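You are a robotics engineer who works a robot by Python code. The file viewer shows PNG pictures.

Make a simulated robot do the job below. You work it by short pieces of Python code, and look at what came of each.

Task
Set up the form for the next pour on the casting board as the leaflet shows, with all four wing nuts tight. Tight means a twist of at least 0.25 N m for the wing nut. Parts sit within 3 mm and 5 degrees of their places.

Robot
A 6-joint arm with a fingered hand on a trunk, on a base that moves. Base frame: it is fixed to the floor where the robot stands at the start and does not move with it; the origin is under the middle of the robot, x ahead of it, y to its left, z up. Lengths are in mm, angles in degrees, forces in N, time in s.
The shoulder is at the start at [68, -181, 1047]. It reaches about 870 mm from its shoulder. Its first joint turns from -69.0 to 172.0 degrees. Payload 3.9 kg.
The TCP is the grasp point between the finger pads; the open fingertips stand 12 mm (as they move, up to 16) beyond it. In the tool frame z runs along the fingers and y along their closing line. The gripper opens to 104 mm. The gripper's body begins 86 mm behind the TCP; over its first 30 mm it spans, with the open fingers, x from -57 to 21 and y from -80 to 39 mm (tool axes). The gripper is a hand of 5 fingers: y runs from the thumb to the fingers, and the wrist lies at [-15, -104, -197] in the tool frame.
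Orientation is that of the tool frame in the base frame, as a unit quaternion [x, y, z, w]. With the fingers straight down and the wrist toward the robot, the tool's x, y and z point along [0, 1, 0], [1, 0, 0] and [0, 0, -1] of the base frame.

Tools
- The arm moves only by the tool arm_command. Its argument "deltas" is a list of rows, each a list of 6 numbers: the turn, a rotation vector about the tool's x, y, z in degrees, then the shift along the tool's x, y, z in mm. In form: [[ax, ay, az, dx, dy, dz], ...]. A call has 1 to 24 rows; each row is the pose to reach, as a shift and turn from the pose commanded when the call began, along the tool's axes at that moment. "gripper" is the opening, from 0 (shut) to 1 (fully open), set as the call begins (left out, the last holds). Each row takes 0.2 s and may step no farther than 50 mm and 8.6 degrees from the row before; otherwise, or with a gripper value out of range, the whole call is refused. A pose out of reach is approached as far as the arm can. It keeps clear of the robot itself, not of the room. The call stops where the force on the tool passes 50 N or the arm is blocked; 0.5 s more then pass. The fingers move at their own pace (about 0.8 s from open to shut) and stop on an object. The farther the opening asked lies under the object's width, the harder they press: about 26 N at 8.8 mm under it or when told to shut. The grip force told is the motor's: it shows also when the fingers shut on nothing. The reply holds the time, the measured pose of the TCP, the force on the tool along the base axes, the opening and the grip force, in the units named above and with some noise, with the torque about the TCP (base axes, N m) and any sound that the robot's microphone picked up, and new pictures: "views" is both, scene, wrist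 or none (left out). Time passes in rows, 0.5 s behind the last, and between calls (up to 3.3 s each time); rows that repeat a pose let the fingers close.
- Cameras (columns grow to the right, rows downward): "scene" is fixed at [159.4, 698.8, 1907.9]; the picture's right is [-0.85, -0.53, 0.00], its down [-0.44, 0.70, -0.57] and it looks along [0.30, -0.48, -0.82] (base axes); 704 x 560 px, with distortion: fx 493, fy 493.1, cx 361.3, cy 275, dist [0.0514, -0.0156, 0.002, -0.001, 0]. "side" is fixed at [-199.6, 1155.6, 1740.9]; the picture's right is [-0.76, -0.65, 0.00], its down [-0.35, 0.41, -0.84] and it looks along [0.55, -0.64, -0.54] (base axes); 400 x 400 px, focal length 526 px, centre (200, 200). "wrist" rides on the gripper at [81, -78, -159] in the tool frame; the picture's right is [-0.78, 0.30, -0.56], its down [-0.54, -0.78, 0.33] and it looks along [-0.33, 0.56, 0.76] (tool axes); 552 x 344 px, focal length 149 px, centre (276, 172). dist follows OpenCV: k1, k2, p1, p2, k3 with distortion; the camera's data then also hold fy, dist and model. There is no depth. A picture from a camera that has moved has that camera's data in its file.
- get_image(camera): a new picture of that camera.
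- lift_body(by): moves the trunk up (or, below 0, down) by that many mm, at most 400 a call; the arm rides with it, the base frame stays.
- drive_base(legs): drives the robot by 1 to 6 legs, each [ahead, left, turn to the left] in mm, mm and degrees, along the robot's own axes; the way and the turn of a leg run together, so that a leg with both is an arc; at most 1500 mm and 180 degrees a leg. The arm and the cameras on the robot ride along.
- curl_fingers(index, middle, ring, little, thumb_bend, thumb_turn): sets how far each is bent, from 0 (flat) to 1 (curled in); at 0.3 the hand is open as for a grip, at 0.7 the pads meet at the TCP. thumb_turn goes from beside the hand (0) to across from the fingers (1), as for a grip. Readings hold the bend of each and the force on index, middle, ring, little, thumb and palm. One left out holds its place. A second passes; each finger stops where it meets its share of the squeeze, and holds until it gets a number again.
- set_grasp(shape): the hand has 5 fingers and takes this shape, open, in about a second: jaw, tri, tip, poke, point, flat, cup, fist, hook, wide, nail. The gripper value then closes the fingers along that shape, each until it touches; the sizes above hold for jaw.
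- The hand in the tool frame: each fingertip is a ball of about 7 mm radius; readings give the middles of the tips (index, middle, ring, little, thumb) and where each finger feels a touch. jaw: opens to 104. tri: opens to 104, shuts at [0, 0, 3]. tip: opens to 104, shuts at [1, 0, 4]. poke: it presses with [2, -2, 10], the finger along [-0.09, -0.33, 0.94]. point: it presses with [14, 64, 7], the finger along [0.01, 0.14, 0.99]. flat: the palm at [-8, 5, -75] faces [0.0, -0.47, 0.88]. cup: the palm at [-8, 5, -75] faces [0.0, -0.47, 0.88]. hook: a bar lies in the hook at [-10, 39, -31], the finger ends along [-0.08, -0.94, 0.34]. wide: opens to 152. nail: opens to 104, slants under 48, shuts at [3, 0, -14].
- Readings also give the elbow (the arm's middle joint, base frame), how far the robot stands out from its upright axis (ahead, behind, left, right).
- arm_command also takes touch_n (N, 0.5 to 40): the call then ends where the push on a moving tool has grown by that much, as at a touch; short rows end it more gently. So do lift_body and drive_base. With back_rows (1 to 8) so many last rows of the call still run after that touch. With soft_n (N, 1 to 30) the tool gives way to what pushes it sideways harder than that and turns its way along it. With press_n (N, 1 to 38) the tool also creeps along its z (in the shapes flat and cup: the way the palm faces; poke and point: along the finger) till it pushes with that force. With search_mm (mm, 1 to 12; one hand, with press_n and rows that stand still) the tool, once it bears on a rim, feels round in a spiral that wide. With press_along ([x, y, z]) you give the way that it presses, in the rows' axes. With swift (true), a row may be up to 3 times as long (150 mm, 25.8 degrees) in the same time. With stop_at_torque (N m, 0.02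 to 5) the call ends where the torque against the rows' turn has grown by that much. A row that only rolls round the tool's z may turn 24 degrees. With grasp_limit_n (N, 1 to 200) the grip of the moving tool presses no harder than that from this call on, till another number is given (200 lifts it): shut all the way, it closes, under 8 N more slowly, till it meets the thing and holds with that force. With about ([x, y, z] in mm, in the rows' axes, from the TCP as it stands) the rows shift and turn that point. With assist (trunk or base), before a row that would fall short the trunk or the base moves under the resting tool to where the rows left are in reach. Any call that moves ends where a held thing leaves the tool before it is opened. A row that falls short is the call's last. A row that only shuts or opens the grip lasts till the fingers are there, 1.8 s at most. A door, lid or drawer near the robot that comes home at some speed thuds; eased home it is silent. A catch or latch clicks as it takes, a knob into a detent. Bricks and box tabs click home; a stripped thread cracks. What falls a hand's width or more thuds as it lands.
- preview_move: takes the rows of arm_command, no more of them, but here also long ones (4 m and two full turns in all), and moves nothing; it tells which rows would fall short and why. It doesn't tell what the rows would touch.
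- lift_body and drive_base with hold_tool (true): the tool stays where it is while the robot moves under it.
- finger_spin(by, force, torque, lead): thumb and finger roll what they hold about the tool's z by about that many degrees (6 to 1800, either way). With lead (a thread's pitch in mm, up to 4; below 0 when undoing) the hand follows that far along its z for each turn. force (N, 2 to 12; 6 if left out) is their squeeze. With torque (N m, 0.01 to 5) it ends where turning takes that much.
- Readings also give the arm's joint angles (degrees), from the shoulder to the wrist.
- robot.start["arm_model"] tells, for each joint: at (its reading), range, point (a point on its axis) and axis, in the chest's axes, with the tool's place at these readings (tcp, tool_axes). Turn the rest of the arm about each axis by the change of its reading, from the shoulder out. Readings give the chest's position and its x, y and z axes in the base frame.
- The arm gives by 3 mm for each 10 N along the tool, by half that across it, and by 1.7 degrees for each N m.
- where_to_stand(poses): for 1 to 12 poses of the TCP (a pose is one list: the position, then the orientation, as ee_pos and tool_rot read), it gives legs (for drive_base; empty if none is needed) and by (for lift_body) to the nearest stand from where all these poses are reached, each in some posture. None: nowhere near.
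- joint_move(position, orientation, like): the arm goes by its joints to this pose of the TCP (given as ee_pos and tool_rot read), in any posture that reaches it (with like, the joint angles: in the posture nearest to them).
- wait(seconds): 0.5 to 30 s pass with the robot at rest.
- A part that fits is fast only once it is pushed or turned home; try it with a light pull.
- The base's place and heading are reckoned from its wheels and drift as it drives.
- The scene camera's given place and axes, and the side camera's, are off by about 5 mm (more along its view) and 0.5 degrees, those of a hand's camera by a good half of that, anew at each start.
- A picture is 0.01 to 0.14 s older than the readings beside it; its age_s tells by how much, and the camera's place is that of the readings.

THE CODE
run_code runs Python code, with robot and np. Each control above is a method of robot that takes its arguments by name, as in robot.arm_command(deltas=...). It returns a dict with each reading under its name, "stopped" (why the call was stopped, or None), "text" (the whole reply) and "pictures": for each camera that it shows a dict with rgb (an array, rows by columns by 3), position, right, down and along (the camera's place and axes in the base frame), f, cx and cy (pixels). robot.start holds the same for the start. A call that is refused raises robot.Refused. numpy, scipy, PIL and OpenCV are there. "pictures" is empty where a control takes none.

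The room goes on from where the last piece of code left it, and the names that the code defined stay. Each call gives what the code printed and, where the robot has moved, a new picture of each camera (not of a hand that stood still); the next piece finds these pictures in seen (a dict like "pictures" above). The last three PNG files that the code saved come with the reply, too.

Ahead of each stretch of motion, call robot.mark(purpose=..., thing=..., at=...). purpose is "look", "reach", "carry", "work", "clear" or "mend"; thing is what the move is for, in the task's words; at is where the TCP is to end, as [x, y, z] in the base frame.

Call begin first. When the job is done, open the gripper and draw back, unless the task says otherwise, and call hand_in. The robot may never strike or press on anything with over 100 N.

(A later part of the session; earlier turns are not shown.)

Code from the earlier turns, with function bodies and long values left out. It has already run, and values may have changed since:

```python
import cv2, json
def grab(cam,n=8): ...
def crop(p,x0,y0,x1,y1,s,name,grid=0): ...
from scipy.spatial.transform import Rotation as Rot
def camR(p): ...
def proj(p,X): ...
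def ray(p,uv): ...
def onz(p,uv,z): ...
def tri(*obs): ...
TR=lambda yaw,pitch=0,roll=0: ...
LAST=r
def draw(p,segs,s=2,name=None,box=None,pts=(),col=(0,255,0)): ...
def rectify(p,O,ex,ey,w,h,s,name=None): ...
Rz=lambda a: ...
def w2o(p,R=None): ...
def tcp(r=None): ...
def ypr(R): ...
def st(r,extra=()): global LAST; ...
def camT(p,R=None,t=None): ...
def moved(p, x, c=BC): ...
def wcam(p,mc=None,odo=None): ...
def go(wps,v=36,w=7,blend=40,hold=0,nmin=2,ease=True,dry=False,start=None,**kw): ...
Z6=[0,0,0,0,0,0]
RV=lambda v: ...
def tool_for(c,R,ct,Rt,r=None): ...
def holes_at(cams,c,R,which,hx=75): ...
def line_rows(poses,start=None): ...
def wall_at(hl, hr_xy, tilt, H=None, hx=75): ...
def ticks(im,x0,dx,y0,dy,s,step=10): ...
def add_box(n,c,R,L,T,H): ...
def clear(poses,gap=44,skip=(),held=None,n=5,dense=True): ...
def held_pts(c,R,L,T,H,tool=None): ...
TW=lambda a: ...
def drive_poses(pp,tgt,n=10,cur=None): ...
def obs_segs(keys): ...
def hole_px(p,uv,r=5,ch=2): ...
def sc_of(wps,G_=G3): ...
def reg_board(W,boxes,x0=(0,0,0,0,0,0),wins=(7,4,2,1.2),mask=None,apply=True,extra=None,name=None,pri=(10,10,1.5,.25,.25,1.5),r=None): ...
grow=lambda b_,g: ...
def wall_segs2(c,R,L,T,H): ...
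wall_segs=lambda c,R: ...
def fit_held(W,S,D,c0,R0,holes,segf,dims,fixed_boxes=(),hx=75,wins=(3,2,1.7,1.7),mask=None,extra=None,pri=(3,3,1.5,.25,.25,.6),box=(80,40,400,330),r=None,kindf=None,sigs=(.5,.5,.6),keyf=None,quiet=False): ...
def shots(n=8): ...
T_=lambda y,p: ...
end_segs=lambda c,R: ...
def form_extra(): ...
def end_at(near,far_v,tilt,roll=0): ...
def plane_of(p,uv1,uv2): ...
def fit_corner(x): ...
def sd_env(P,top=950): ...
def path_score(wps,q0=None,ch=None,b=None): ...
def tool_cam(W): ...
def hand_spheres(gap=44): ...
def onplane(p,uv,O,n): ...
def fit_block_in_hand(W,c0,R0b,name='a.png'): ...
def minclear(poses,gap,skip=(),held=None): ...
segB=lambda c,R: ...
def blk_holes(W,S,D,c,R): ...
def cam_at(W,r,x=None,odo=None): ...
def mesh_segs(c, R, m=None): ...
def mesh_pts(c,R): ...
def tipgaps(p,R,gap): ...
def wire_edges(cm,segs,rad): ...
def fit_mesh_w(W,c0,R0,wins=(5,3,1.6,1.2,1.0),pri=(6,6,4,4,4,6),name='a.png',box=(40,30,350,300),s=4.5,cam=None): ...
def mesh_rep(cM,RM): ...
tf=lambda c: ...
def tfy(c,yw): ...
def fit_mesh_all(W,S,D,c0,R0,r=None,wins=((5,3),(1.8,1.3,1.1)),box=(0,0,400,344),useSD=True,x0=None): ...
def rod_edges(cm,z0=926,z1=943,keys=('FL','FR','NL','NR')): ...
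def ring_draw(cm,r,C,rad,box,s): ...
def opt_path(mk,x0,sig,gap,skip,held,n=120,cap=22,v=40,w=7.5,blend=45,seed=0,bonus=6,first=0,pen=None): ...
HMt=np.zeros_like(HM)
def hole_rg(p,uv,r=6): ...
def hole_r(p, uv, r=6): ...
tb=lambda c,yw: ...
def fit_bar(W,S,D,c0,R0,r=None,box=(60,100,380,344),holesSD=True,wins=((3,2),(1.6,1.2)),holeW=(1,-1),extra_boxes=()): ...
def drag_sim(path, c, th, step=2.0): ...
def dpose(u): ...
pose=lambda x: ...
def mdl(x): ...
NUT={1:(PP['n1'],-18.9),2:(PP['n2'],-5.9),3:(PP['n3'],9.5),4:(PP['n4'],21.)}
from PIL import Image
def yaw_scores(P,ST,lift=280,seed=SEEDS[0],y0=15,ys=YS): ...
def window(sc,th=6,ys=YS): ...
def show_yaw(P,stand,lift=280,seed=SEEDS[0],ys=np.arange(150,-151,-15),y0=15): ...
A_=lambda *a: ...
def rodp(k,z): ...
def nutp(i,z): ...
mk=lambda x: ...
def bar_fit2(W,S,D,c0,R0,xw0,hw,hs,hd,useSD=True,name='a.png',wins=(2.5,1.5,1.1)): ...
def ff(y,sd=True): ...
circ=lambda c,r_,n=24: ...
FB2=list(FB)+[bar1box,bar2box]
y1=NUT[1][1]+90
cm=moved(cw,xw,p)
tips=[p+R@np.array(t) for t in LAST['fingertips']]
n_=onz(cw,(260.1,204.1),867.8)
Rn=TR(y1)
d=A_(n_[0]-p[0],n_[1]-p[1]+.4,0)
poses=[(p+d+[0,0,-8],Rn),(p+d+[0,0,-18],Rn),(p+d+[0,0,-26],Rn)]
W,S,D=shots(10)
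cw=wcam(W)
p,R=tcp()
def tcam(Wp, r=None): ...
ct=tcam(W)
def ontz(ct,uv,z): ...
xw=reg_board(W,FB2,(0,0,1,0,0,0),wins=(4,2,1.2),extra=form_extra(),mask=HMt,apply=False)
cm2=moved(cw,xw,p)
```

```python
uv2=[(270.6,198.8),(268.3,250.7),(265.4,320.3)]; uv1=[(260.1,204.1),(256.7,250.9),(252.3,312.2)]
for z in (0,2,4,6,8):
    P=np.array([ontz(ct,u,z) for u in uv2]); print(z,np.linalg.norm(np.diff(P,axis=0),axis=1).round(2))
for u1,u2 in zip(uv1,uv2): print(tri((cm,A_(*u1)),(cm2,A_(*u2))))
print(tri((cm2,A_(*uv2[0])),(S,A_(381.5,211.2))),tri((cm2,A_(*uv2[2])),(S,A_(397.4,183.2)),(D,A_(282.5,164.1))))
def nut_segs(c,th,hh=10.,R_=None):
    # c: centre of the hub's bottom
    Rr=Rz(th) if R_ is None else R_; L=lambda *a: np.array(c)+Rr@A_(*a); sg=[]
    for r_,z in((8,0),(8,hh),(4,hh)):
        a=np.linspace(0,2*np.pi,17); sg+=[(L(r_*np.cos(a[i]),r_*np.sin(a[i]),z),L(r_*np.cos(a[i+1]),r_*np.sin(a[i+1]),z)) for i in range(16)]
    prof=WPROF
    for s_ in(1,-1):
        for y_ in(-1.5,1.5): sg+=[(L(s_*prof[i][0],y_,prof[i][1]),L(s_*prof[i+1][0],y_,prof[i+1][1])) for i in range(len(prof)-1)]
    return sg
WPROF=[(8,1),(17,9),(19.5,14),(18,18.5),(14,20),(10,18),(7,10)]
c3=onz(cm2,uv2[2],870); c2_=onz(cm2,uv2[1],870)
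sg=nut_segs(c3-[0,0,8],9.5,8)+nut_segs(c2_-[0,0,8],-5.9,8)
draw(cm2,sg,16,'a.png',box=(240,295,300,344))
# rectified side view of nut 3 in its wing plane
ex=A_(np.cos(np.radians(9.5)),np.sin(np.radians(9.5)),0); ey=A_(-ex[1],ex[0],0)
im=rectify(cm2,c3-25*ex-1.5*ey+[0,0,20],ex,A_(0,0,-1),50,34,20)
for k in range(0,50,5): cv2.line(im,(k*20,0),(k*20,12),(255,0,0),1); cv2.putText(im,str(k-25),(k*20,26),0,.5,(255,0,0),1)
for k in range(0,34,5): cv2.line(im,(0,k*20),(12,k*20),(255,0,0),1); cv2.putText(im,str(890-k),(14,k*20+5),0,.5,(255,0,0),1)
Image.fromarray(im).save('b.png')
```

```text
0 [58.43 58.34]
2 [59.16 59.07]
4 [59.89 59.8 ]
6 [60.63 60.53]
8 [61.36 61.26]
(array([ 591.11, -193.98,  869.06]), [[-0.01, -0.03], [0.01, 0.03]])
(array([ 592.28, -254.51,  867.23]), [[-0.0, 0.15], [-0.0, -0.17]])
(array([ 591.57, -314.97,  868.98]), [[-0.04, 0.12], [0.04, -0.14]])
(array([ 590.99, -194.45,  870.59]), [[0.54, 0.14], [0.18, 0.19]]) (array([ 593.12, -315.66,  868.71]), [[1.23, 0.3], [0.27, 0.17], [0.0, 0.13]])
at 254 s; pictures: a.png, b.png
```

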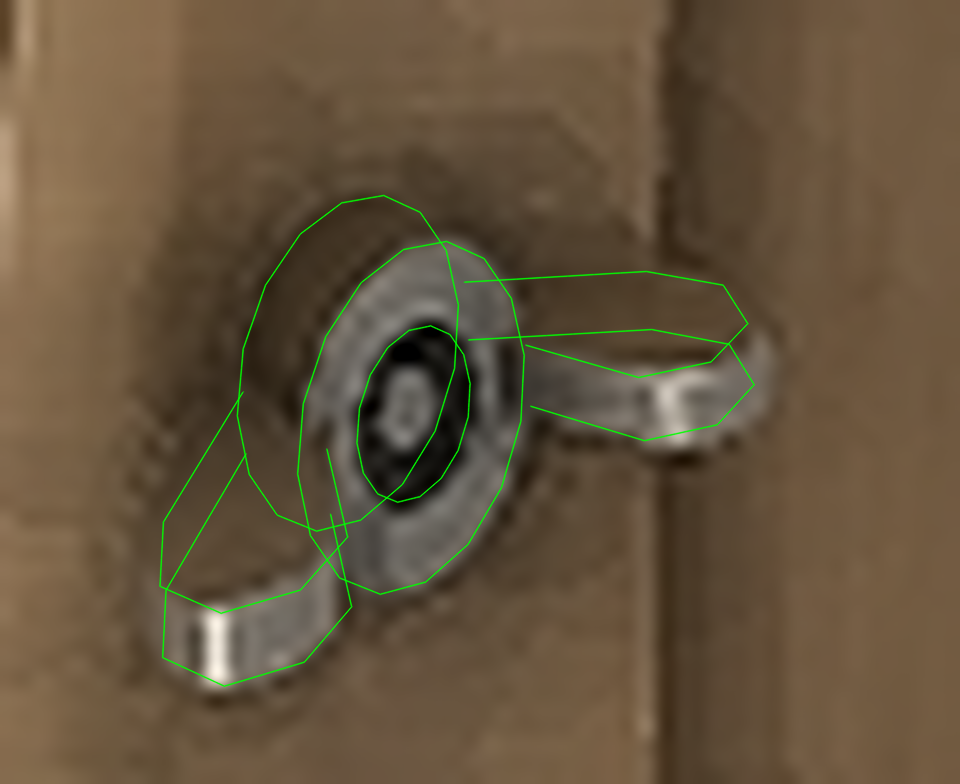

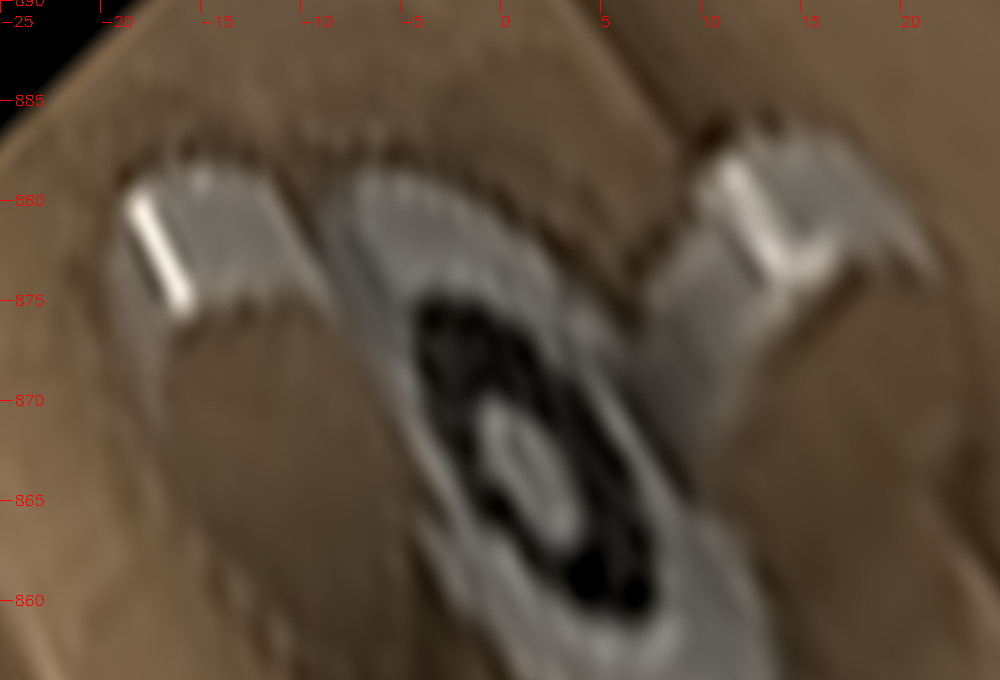

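```python
r=st(robot.arm_command(deltas=[[0,0,0,1.6,1.2,-.5],[0,0,0,2.3,1.7,.8],[0,0,0,2.3,1.7,.8]]))
W=grab('wrist',8); crop(W,245,175,305,230,14,'a.png',10)
print(LAST['fingertips'])
```

```text
stop: None | t 254.6 | tcp [ 589.1 -194.7  874.4] ypr [71.2   0.34  0.04] | F [0.9, 0.1, 0.9] M [0.06, 0.0, -0.01] | gap 32.0 grip 0.1 [1.1, 0.0, 0.0, 0.1, 0.4, 0.0] | q [27.5, 51.6, 0.0, 40.0, 81.6, -78.8, -87.0] | base [-27.  153.8  27.6]
    touch : [[2.8, 25.5, 11.5], None, None, None, [4.1, -28.2, 10.9]]
    joints allow a turn about the tool's z of : [190.0, 0.0]
[[0.2, 22.8, 3.8], [-9.5, -3.5, -46.5], [-25.8, -6.4, -55.2], [-35.1, -7.6, -62.7], [0.3, -23.8, 3.5]]
at 255 s; pictures: scene, wrist, side, a.png
```

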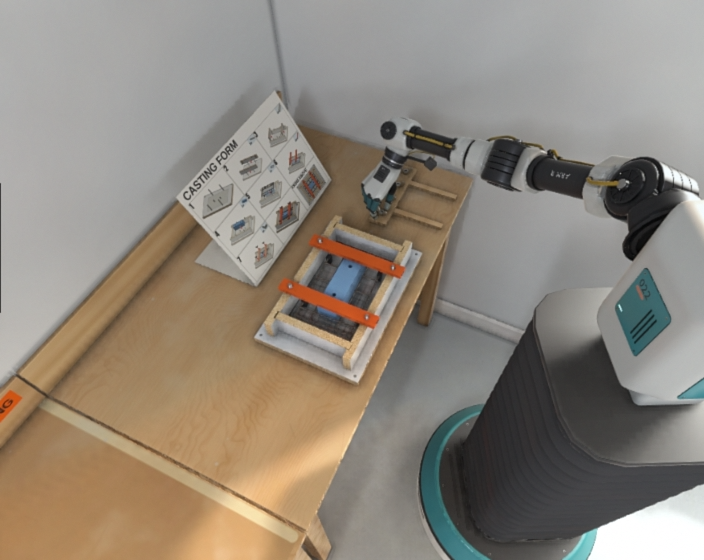

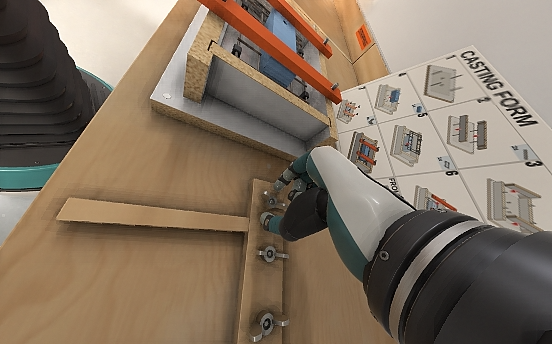

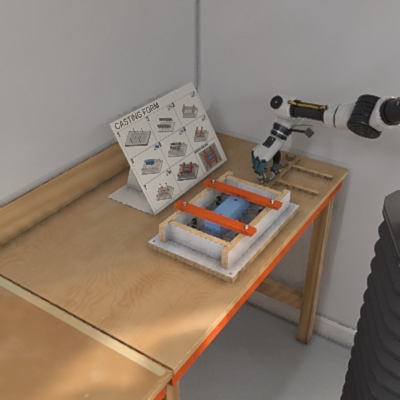

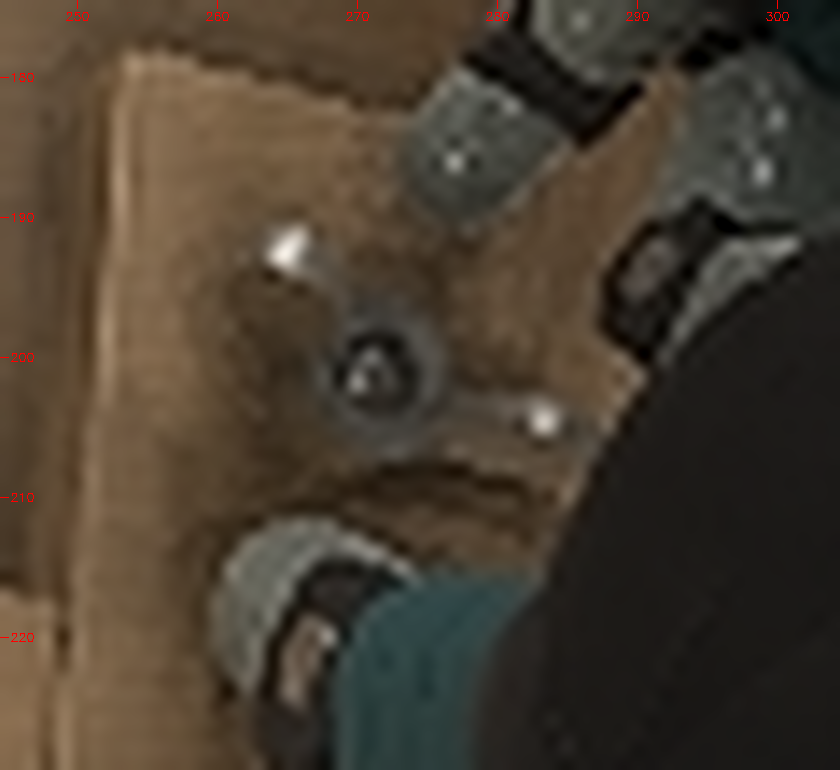

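```python
print(ontz(ct,(271.4,201.2),3.7))
r=st(robot.arm_command(deltas=[Z6]*3 if not isinstance(Z6[0],list) else Z6*3,gripper=0,grasp_limit_n=9),extra=('fingertips','bend'))
W=grab('wrist',8); crop(W,245,175,305,230,14,'a.png',10)
```

```text
[ 0.57 -0.65  3.7 ]
stop: None | t 255.7 | tcp [ 590.7 -192.5  874.7] ypr [71.2   0.25 -0.2 ] | F [1.0, 0.9, 3.8] M [0.08, 0.01, 0.01] | gap 5.9 grip 8.1 [4.7, 0.1, 0.0, 0.0, 1.9, 0.1] | q [27.7, 51.6, 0.0, 39.9, 81.7, -79.0, -87.1] | base [-27.  153.8  27.6]
    mean force : [0.13, 0.55, 2.42]
    bend : [0.63, 0.93, 0.95, 0.96, 0.65, 1.0]
    fingertips : [[1.6, 11.7, 5.6], [-9.5, -3.5, -46.5], [-25.8, -6.4, -55.2], [-35.1, -7.6, -62.7], [-0.4, -15.3, 4.6]]
    touch : [[1.9, 12.1, 9.6], None, None, None, [0.3, -9.6, 4.2]]
    joints allow a turn about the tool's z of : [190.0, 0.0]
at 256 s; pictures: scene, wrist, side, a.png
```

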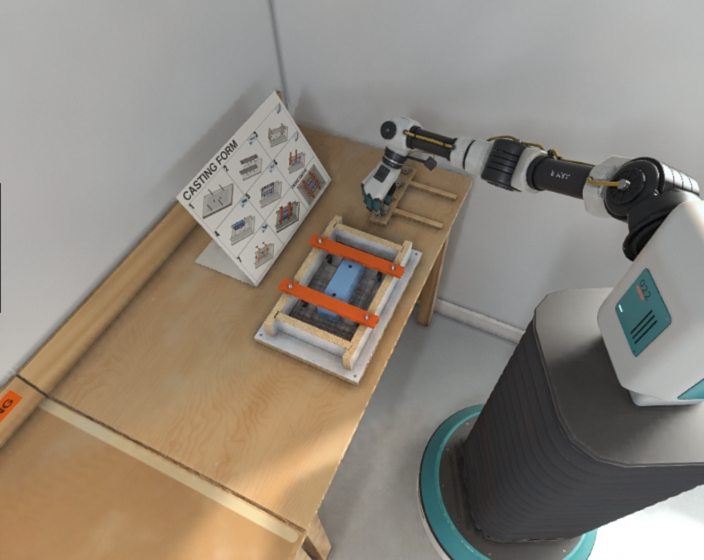

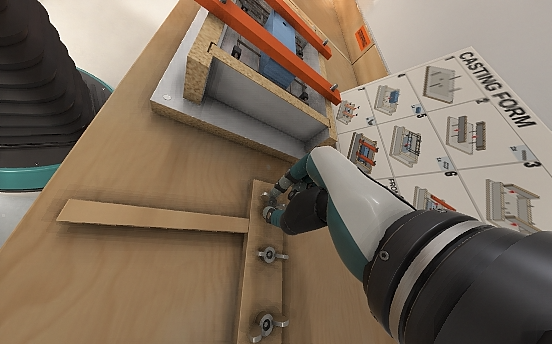

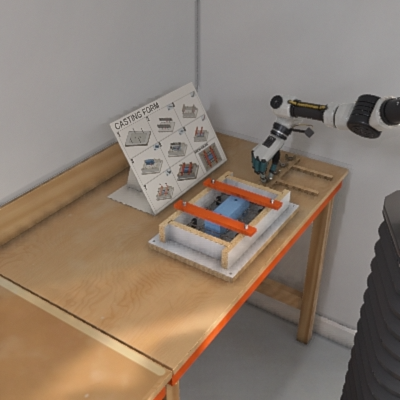

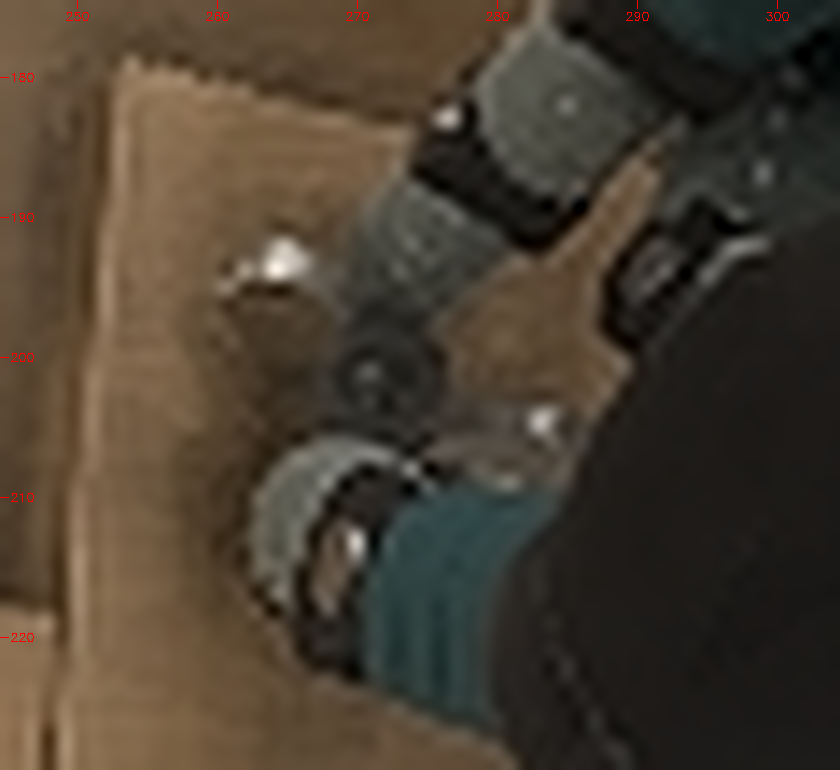

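```python
robot.mark(purpose='carry',thing='first wing nut',at=w2o(rodp('FR',958)).tolist())
r=st(robot.arm_command(deltas=[[0,0,0,0,0,-z] for z in (1,2.5,7,15,24,30)]),extra=('fingertips','bend'))
W,S,D=shots(10); crop(W,245,175,305,230,14,'a.png',10); crop(S,360,175,420,230,14,'s.png',10); crop(D,245,145,300,195,16,'d.png',10)
```

```text
stop: None | t 257.5 | tcp [ 587.8 -194.3  904.7] ypr [71.2  -0.2  -0.25] | F [0.3, -0.5, 0.1] M [0.01, -0.03, 0.01] | gap 6.1 grip 3.8 [1.4, 0.0, 0.0, 0.0, 5.1, 0.0] | q [20.2, 56.0, 0.0, 51.8, 87.6, -78.1, -79.7] | base [-27.  153.8  27.6]
    bend : [0.7, 0.99, 1.0, 1.0, 0.68, 1.0]
    fingertips : [[1.5, 5.8, 3.1], [-9.3, -2.6, -56.4], [-24.7, -5.7, -63.8], [-36.5, -6.8, -68.8], [-0.1, -8.1, 2.1]]
    touch : [[-0.1, 0.9, 5.3], None, None, None, [-1.7, -9.7, 10.4]]
    joints allow a turn about the tool's z of : [200.0, -10.0]
at 257 s; pictures: scene, wrist, side, a.png, s.png, d.png
```

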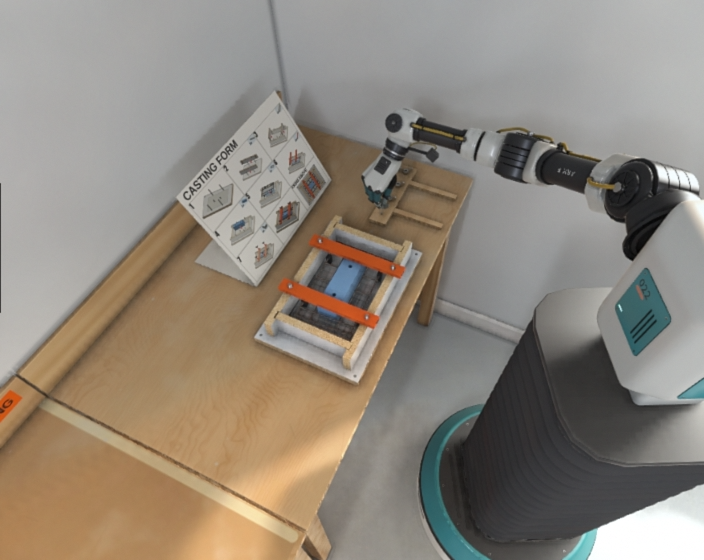

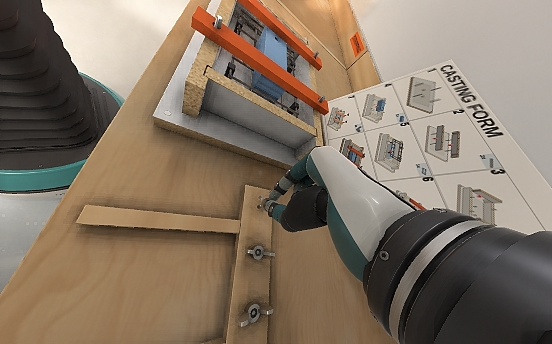

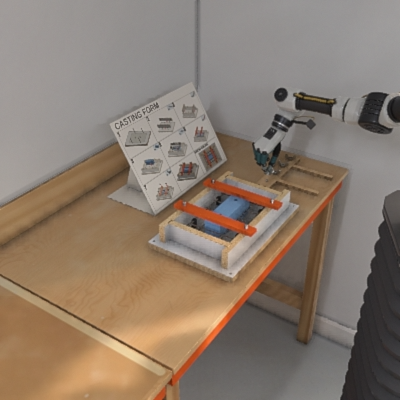

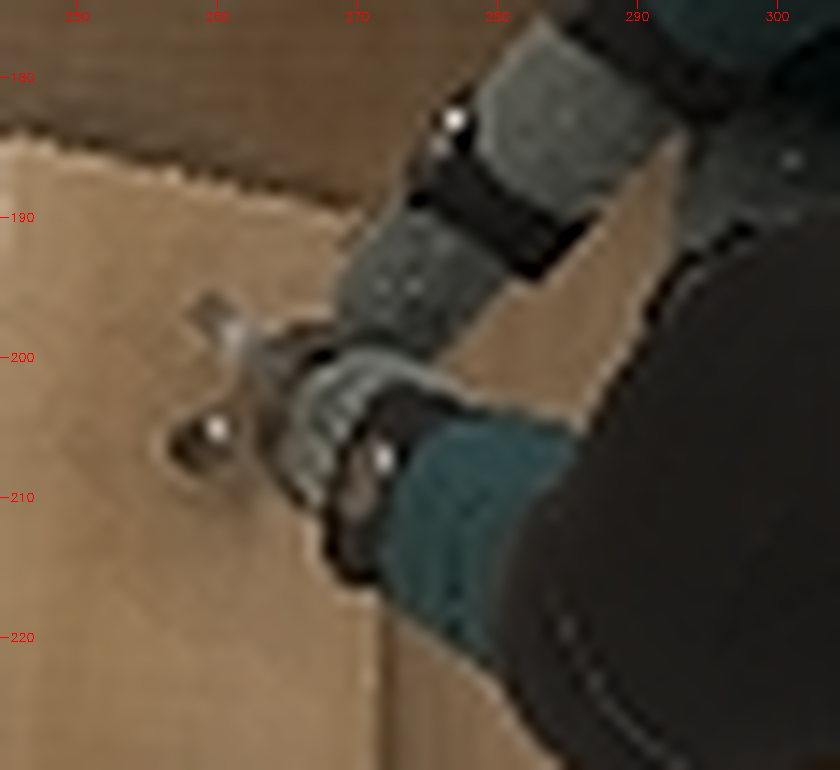

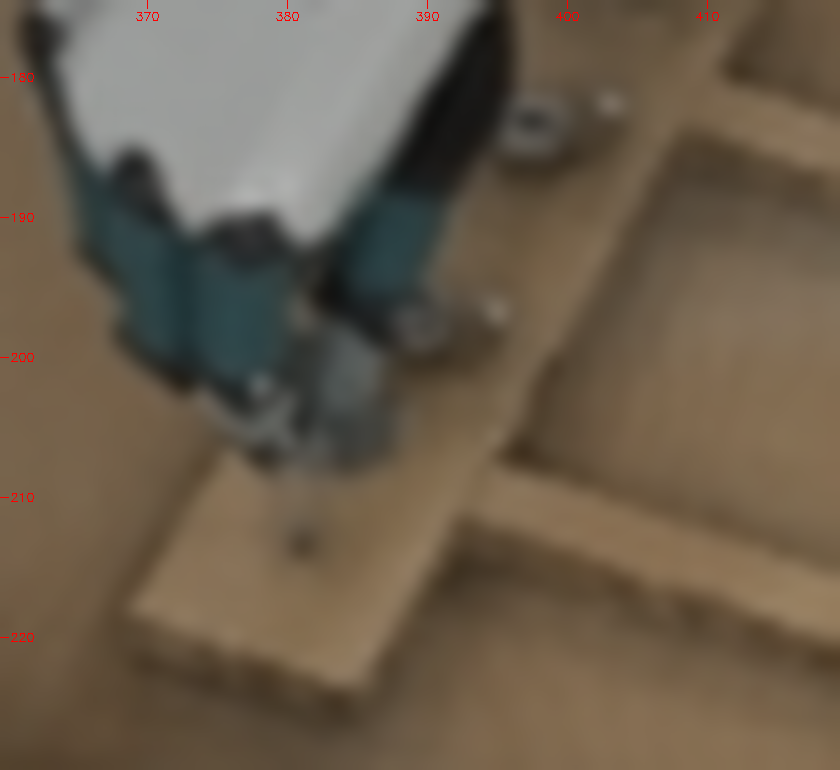

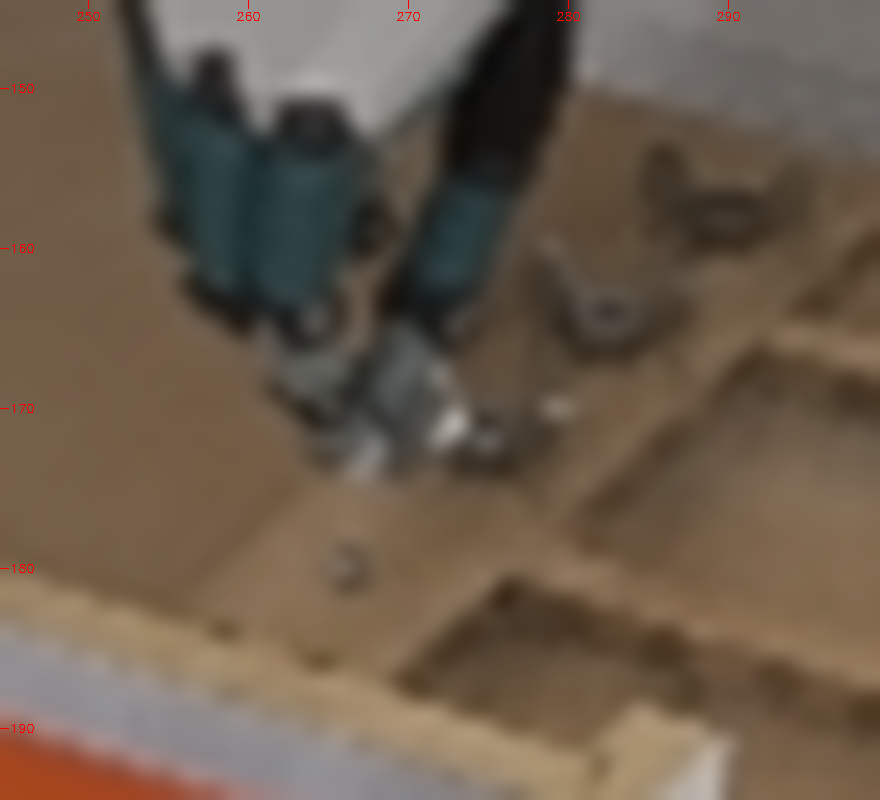

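```python
W,S,D=shots(24)
def enh(p,box,s,name,g=0.7,grid=5):
    im=p['f32'][box[1]:box[3],box[0]:box[2]]; lo,hi=np.percentile(im,[.5,99.7]); q=np.zeros_like(p['rgb']); q[box[1]:box[3],box[0]:box[2]]=(np.clip((im-lo)/(hi-lo),0,1)**g*255).astype(np.uint8)
    return crop(q,*box,s,name,grid)
enh(W,(250,185,290,222),26,'a.png'); enh(S,(370,192,396,218),34,'s.png'); enh(D,(256,160,282,184),36,'d.png')
r=robot.get_image(camera='wrist'); print({k:v for k,v in r.items() if k not in('pictures','rgb','text')}.keys())
```

```text
dict_keys(['stopped', 'taken'])
at 257 s; pictures: a.png, s.png, d.png
```

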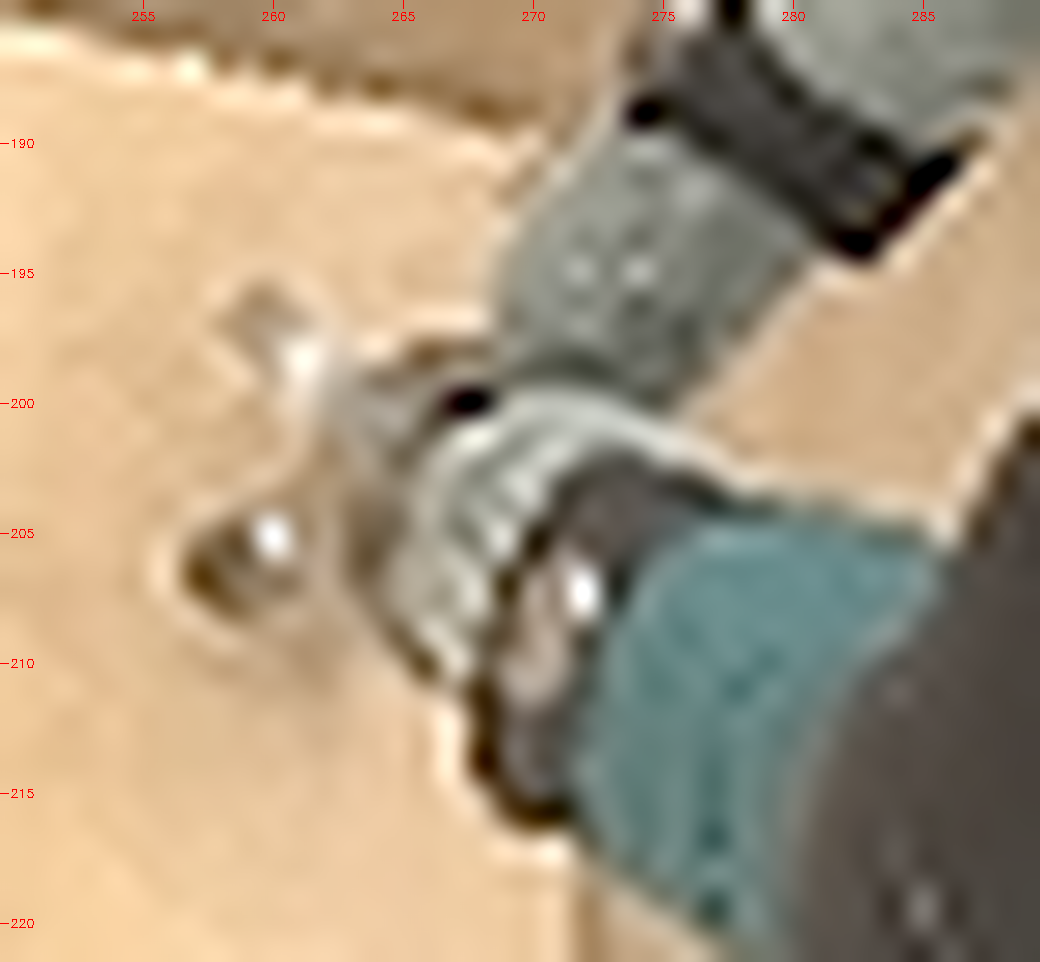

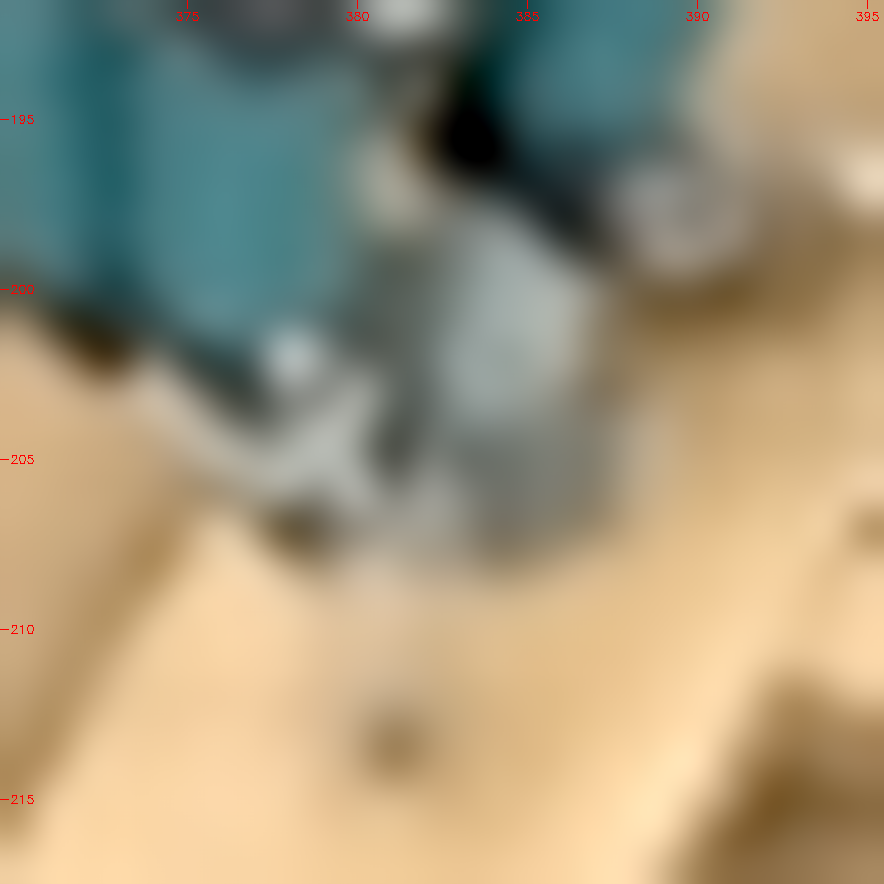

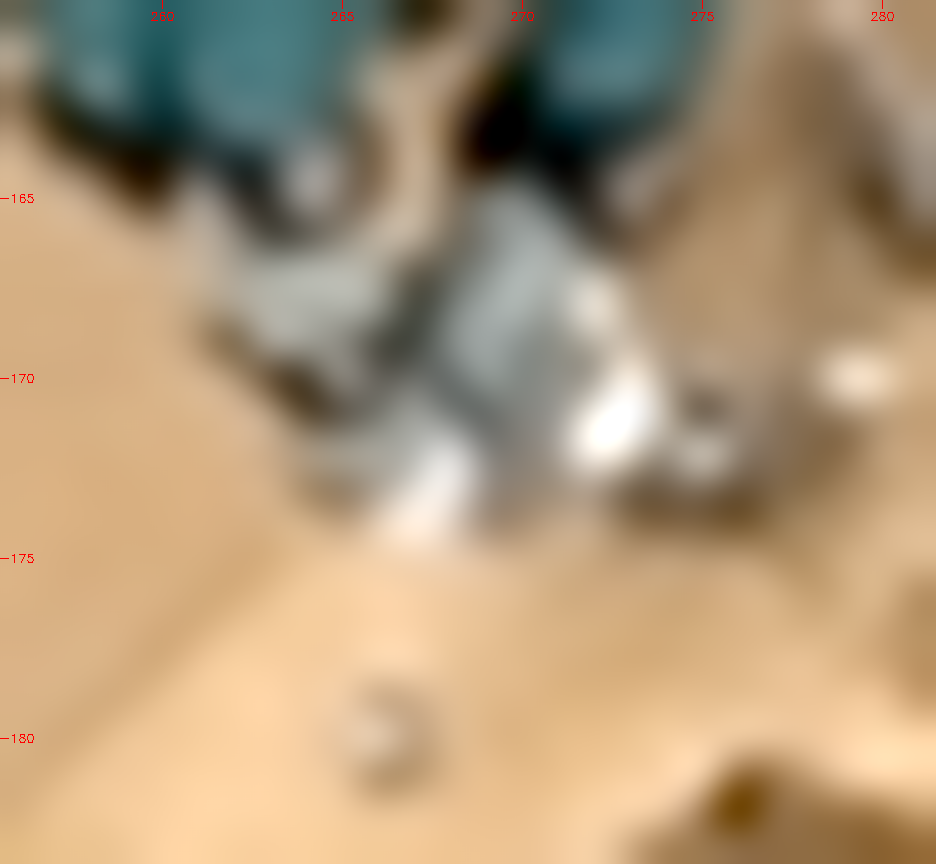

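```python
robot.mark(purpose='mend',thing='first wing nut',at=w2o(nutp(1,880)).tolist())
r=st(robot.wait(seconds=0.5),extra=('fingertips','bend'))
Wn=grab('wrist',24); enh(Wn,(250,185,290,222),26,'a.png')
for z in (8,10,12,14,16): print(z,ontz(ct,(268.3,203),z).round(1),ontz(ct,(261.2,198.3),z-12).round(1))
```

```text
stop: None | t 258.0 | tcp [ 587.8 -194.2  904.4] ypr [71.2  -0.09 -0.24] | F [0.6, -0.2, 0.6] M [-0.01, 0.01, 0.0] | gap 6.0 grip 4.0 [1.4, 0.0, 0.0, 0.0, 5.1, 0.0] | q [20.2, 56.0, 0.0, 51.7, 87.5, -78.1, -79.7] | base [-27.  153.8  27.6]
    mean force : [0.14, 0.13, 0.09]
    bend : [0.7, 0.99, 1.0, 1.0, 0.68, 1.0]
    fingertips : [[2.3, 6.7, 3.2], [-9.3, -2.6, -56.4], [-24.9, -5.0, -63.9], [-36.5, -5.9, -68.2], [-0.1, -8.1, 2.1]]
    touch : [[-0.4, 1.4, 6.4], None, None, None, [-2.1, -10.0, 9.7]]
8 [ 1.8 -3.1  8. ] [18.4 -7.7 -4. ]
10 [ 0.9 -2.2 10. ] [17.6 -6.9 -2. ]
12 [-0.1 -1.4 12. ] [16.8 -6.   0. ]
14 [-1.  -0.5 14. ] [16.  -5.1  2. ]
16 [-2.   0.4 16. ] [15.2 -4.2  4. ]
at 258 s; pictures: scene, wrist, side, a.png
```

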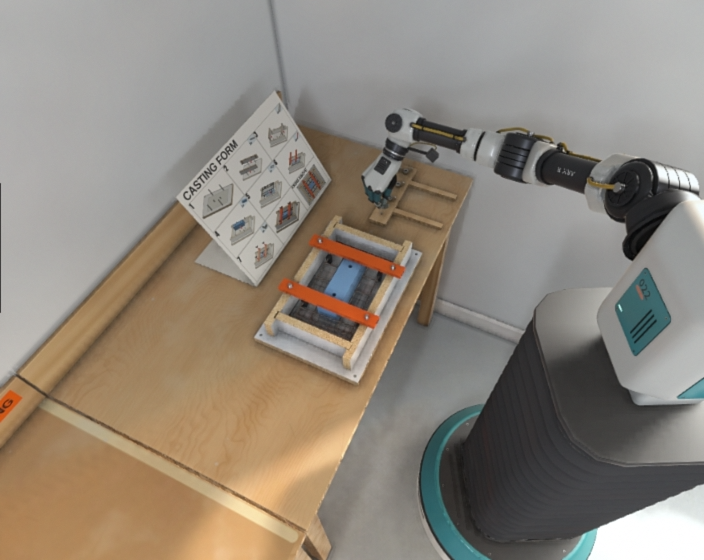

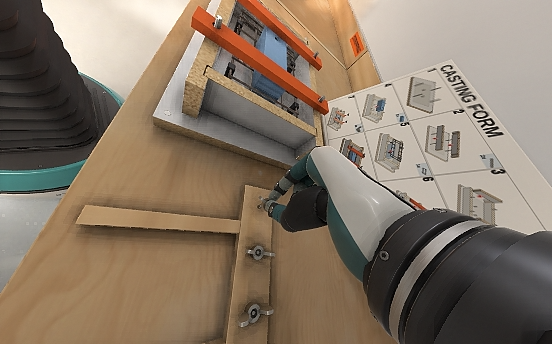

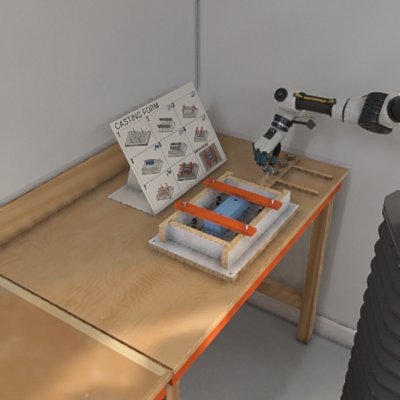

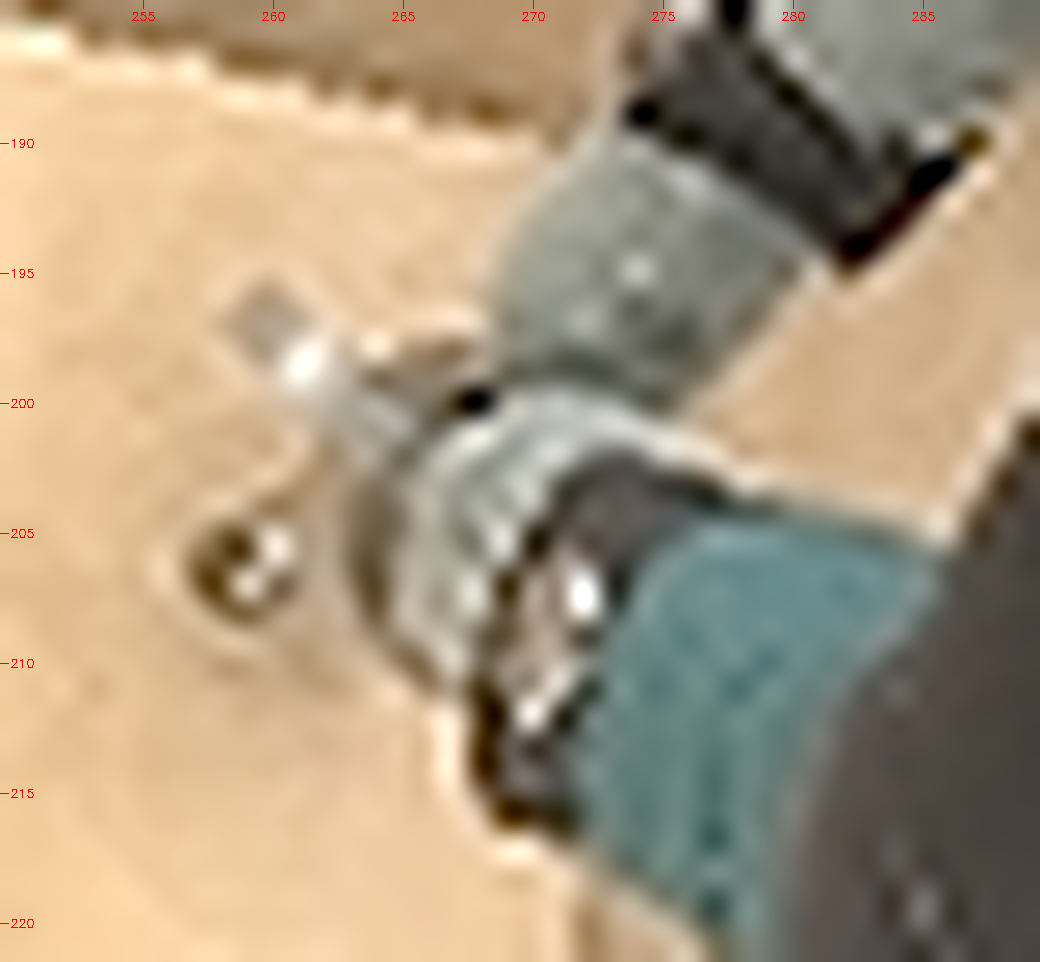

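```python
p,R=tcp(); cw=wcam(Wn); xw=reg_board(Wn,FB2,(0,0,1,0,0,0),wins=(4,2,1.2),extra=form_extra(),mask=HMt,apply=False)
pt_=p+xw[:3]; Rt_=Rot.from_rotvec(np.radians(xw[3:])).as_matrix()@R
def enhp(p,box,g=.75):
    im=p['f32'][box[1]:box[3],box[0]:box[2]]; lo,hi=np.percentile(im,[.5,99.7]); q=dict(p); q['rgb']=(np.clip((p['f32']-lo)/(hi-lo),0,1)**g*255).astype(np.uint8); return q
def nut_tool(h,tilt,yaw=0,pitch=0):
    Rn=Rot.from_euler('ZYX',[yaw,pitch,tilt],degrees=True).as_matrix()@np.diag([1,-1,-1.]); return np.array(h)-Rn[:,2]*8,Rn
def show3(h,tilt,yaw=0,pitch=0):
    c,Rn=nut_tool(h,tilt,yaw,pitch); sg=nut_segs(c,0,8,Rn); sw=[(pt_+Rt_@a,pt_+Rt_@b) for a,b in sg]
    c_=dict(ct); c_['rgb']=Wn['rgb']; c_['f32']=Wn['f32']
    tips=[pt_+Rt_@A_(*LAST['fingertips'][i]) for i in(0,4)]
    bw,bs,bd=(252,186,288,222),(372,194,394,216),(258,161,280,183)
    return np.hstack([cv2.resize(x_,(500,500)) for x_ in (draw(enhp(c_,bw),sg,14,None,box=bw),draw(enhp(S,bs),sw,23,None,box=bs,pts=tips),draw(enhp(D,bd),sw,23,None,box=bd,pts=tips))])
ims=[show3((1,-4.2,10),-20),show3((-1,-2.4,14),0),show3((1,-4.2,10),-50)]
print(nut_tool((1,-4.2,10),-20)[1][:,2])
Image.fromarray(np.vstack(ims)).save('a.png')
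```

```text
x [ 0.41  1.49  0.81 -0.15 -0.25  0.03] sd [0.21 0.24 0.48 0.09 0.08 0.06]
   edges [(0, 6, -0.89), (1, 8, -0.27), (2, 8, -0.21), (3, 7, 0.26), (4, 14, -0.22), (5, 3, 0.09), (7, 65, 0.01), (8, 48, -0.03), (9, 2, 0.63), (11, 24, 0.26), (12, 5, -0.13), (14, 10, -0.1), (15, 11, -0.43), (17, 5, 0.07), (19, 2, -0.54), (22, 1, -1.04), (23, 14, -0.32), (25, 12, 0.36), (26, 9, 0.4), (27, 1, -0.71), (28, 2, 0.38), (29, 2, 0.64)]
[ 0.   -0.34 -0.94]
at 258 s; pictures: a.png
```

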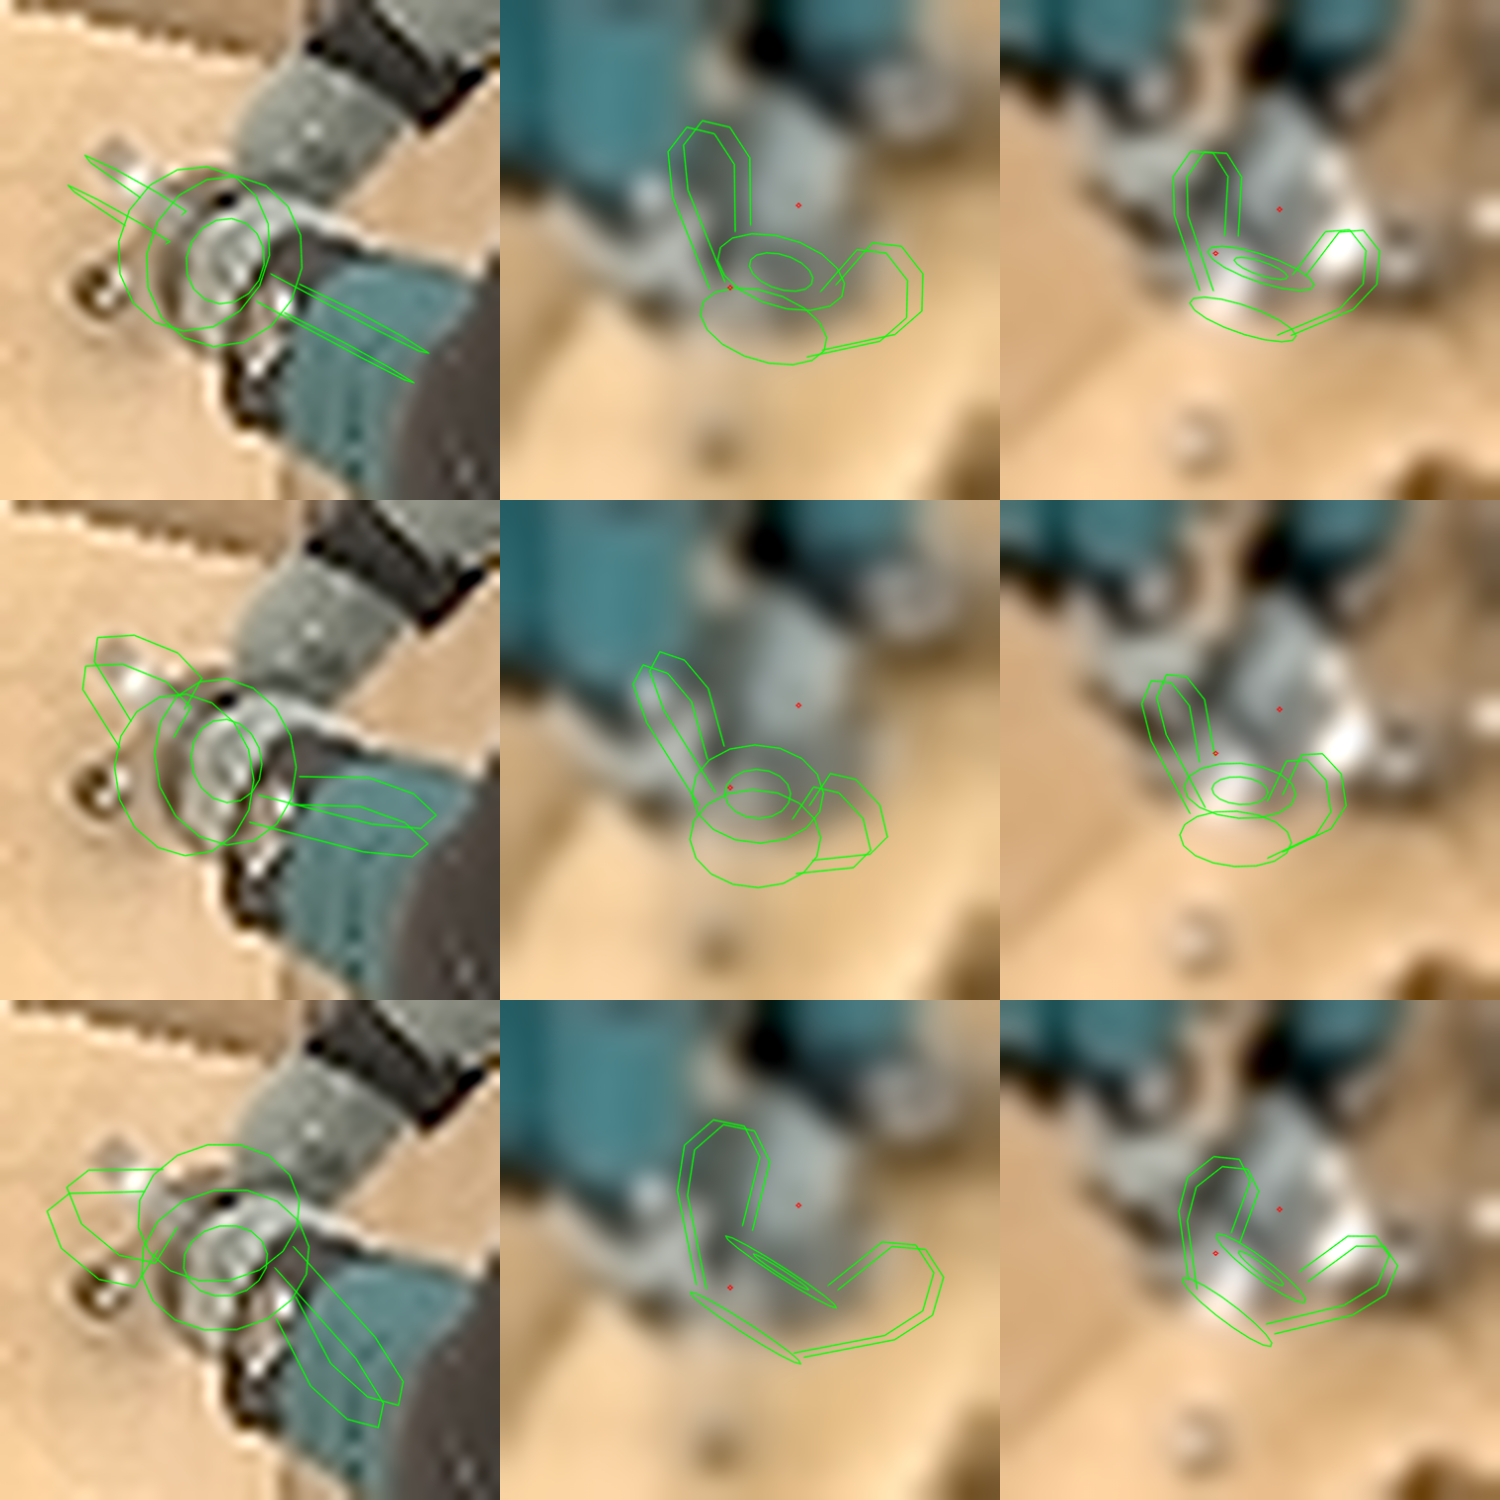

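```python
p,R=tcp(); tgt=A_(652,-196,877)
robot.mark(purpose='mend',thing='first wing nut',at=w2o(A_(652,-196,868)).tolist())
r=go([(A_(640,-196,902),R),(tgt,R)],v=16,blend=20)
r=st(robot.arm_command(deltas=[[0,0,0,0,0,z] for z in (2.5,5,7,9,11,13)],touch_n=1.0),extra=('fingertips',))
W,S,D=shots(16); enh(W,(250,185,290,222),24,'a.png')
```

```text
UNREACHED [ 622.84 -195.41  902.73] 24.35295147779663 [  58.   47.    0.    5.   61.  -80. -104.]
  UNREACHED [ 635.89 -195.8   898.69] 51.64069875249881 [  59.   46.    0.    5.   60.  -84. -104.]
  UNREACHED [ 645.72 -195.99  889.24] 74.02968197857884 [  59.   44.    0.    5.   60.  -85. -105.]
  UNREACHED [ 650.21 -196.    880.72] 86.73933174923512 [  58.   44.    0.    5.   60.  -86. -106.]
  UNREACHED [ 652. -196.  877.] 91.96239516540358 [  58.   43.    0.    5.   60.  -86. -106.]
  check: joint margin -10, self 197 mm, room 84 mm, |q6| 78 end q [  58.   43.    5.   60.  -86. -106.]
  preview: would fall short: row 3, 4, 5, 6, 7 (row 3: the arm is stretched; short by 13.0 mm and 0.0 degrees; the last pose is in reach with the trunk moved by -150.0 mm; with assist the robot looks for a place from which the rows are in reach) 7 rows
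Traceback (most recent call last):
  File "code197", line 3, in <module>
    r=go([(A_(640,-196,902),R),(tgt,R)],v=16,blend=20)
  File "code27", line 52, in go
    if not dry: raise RuntimeError('preview')
                ^^^^^^^^^^^^^^^^^^^^^^^^^^^^^
RuntimeError: preview
at 258 s; pictures: scene, wrist, side
```

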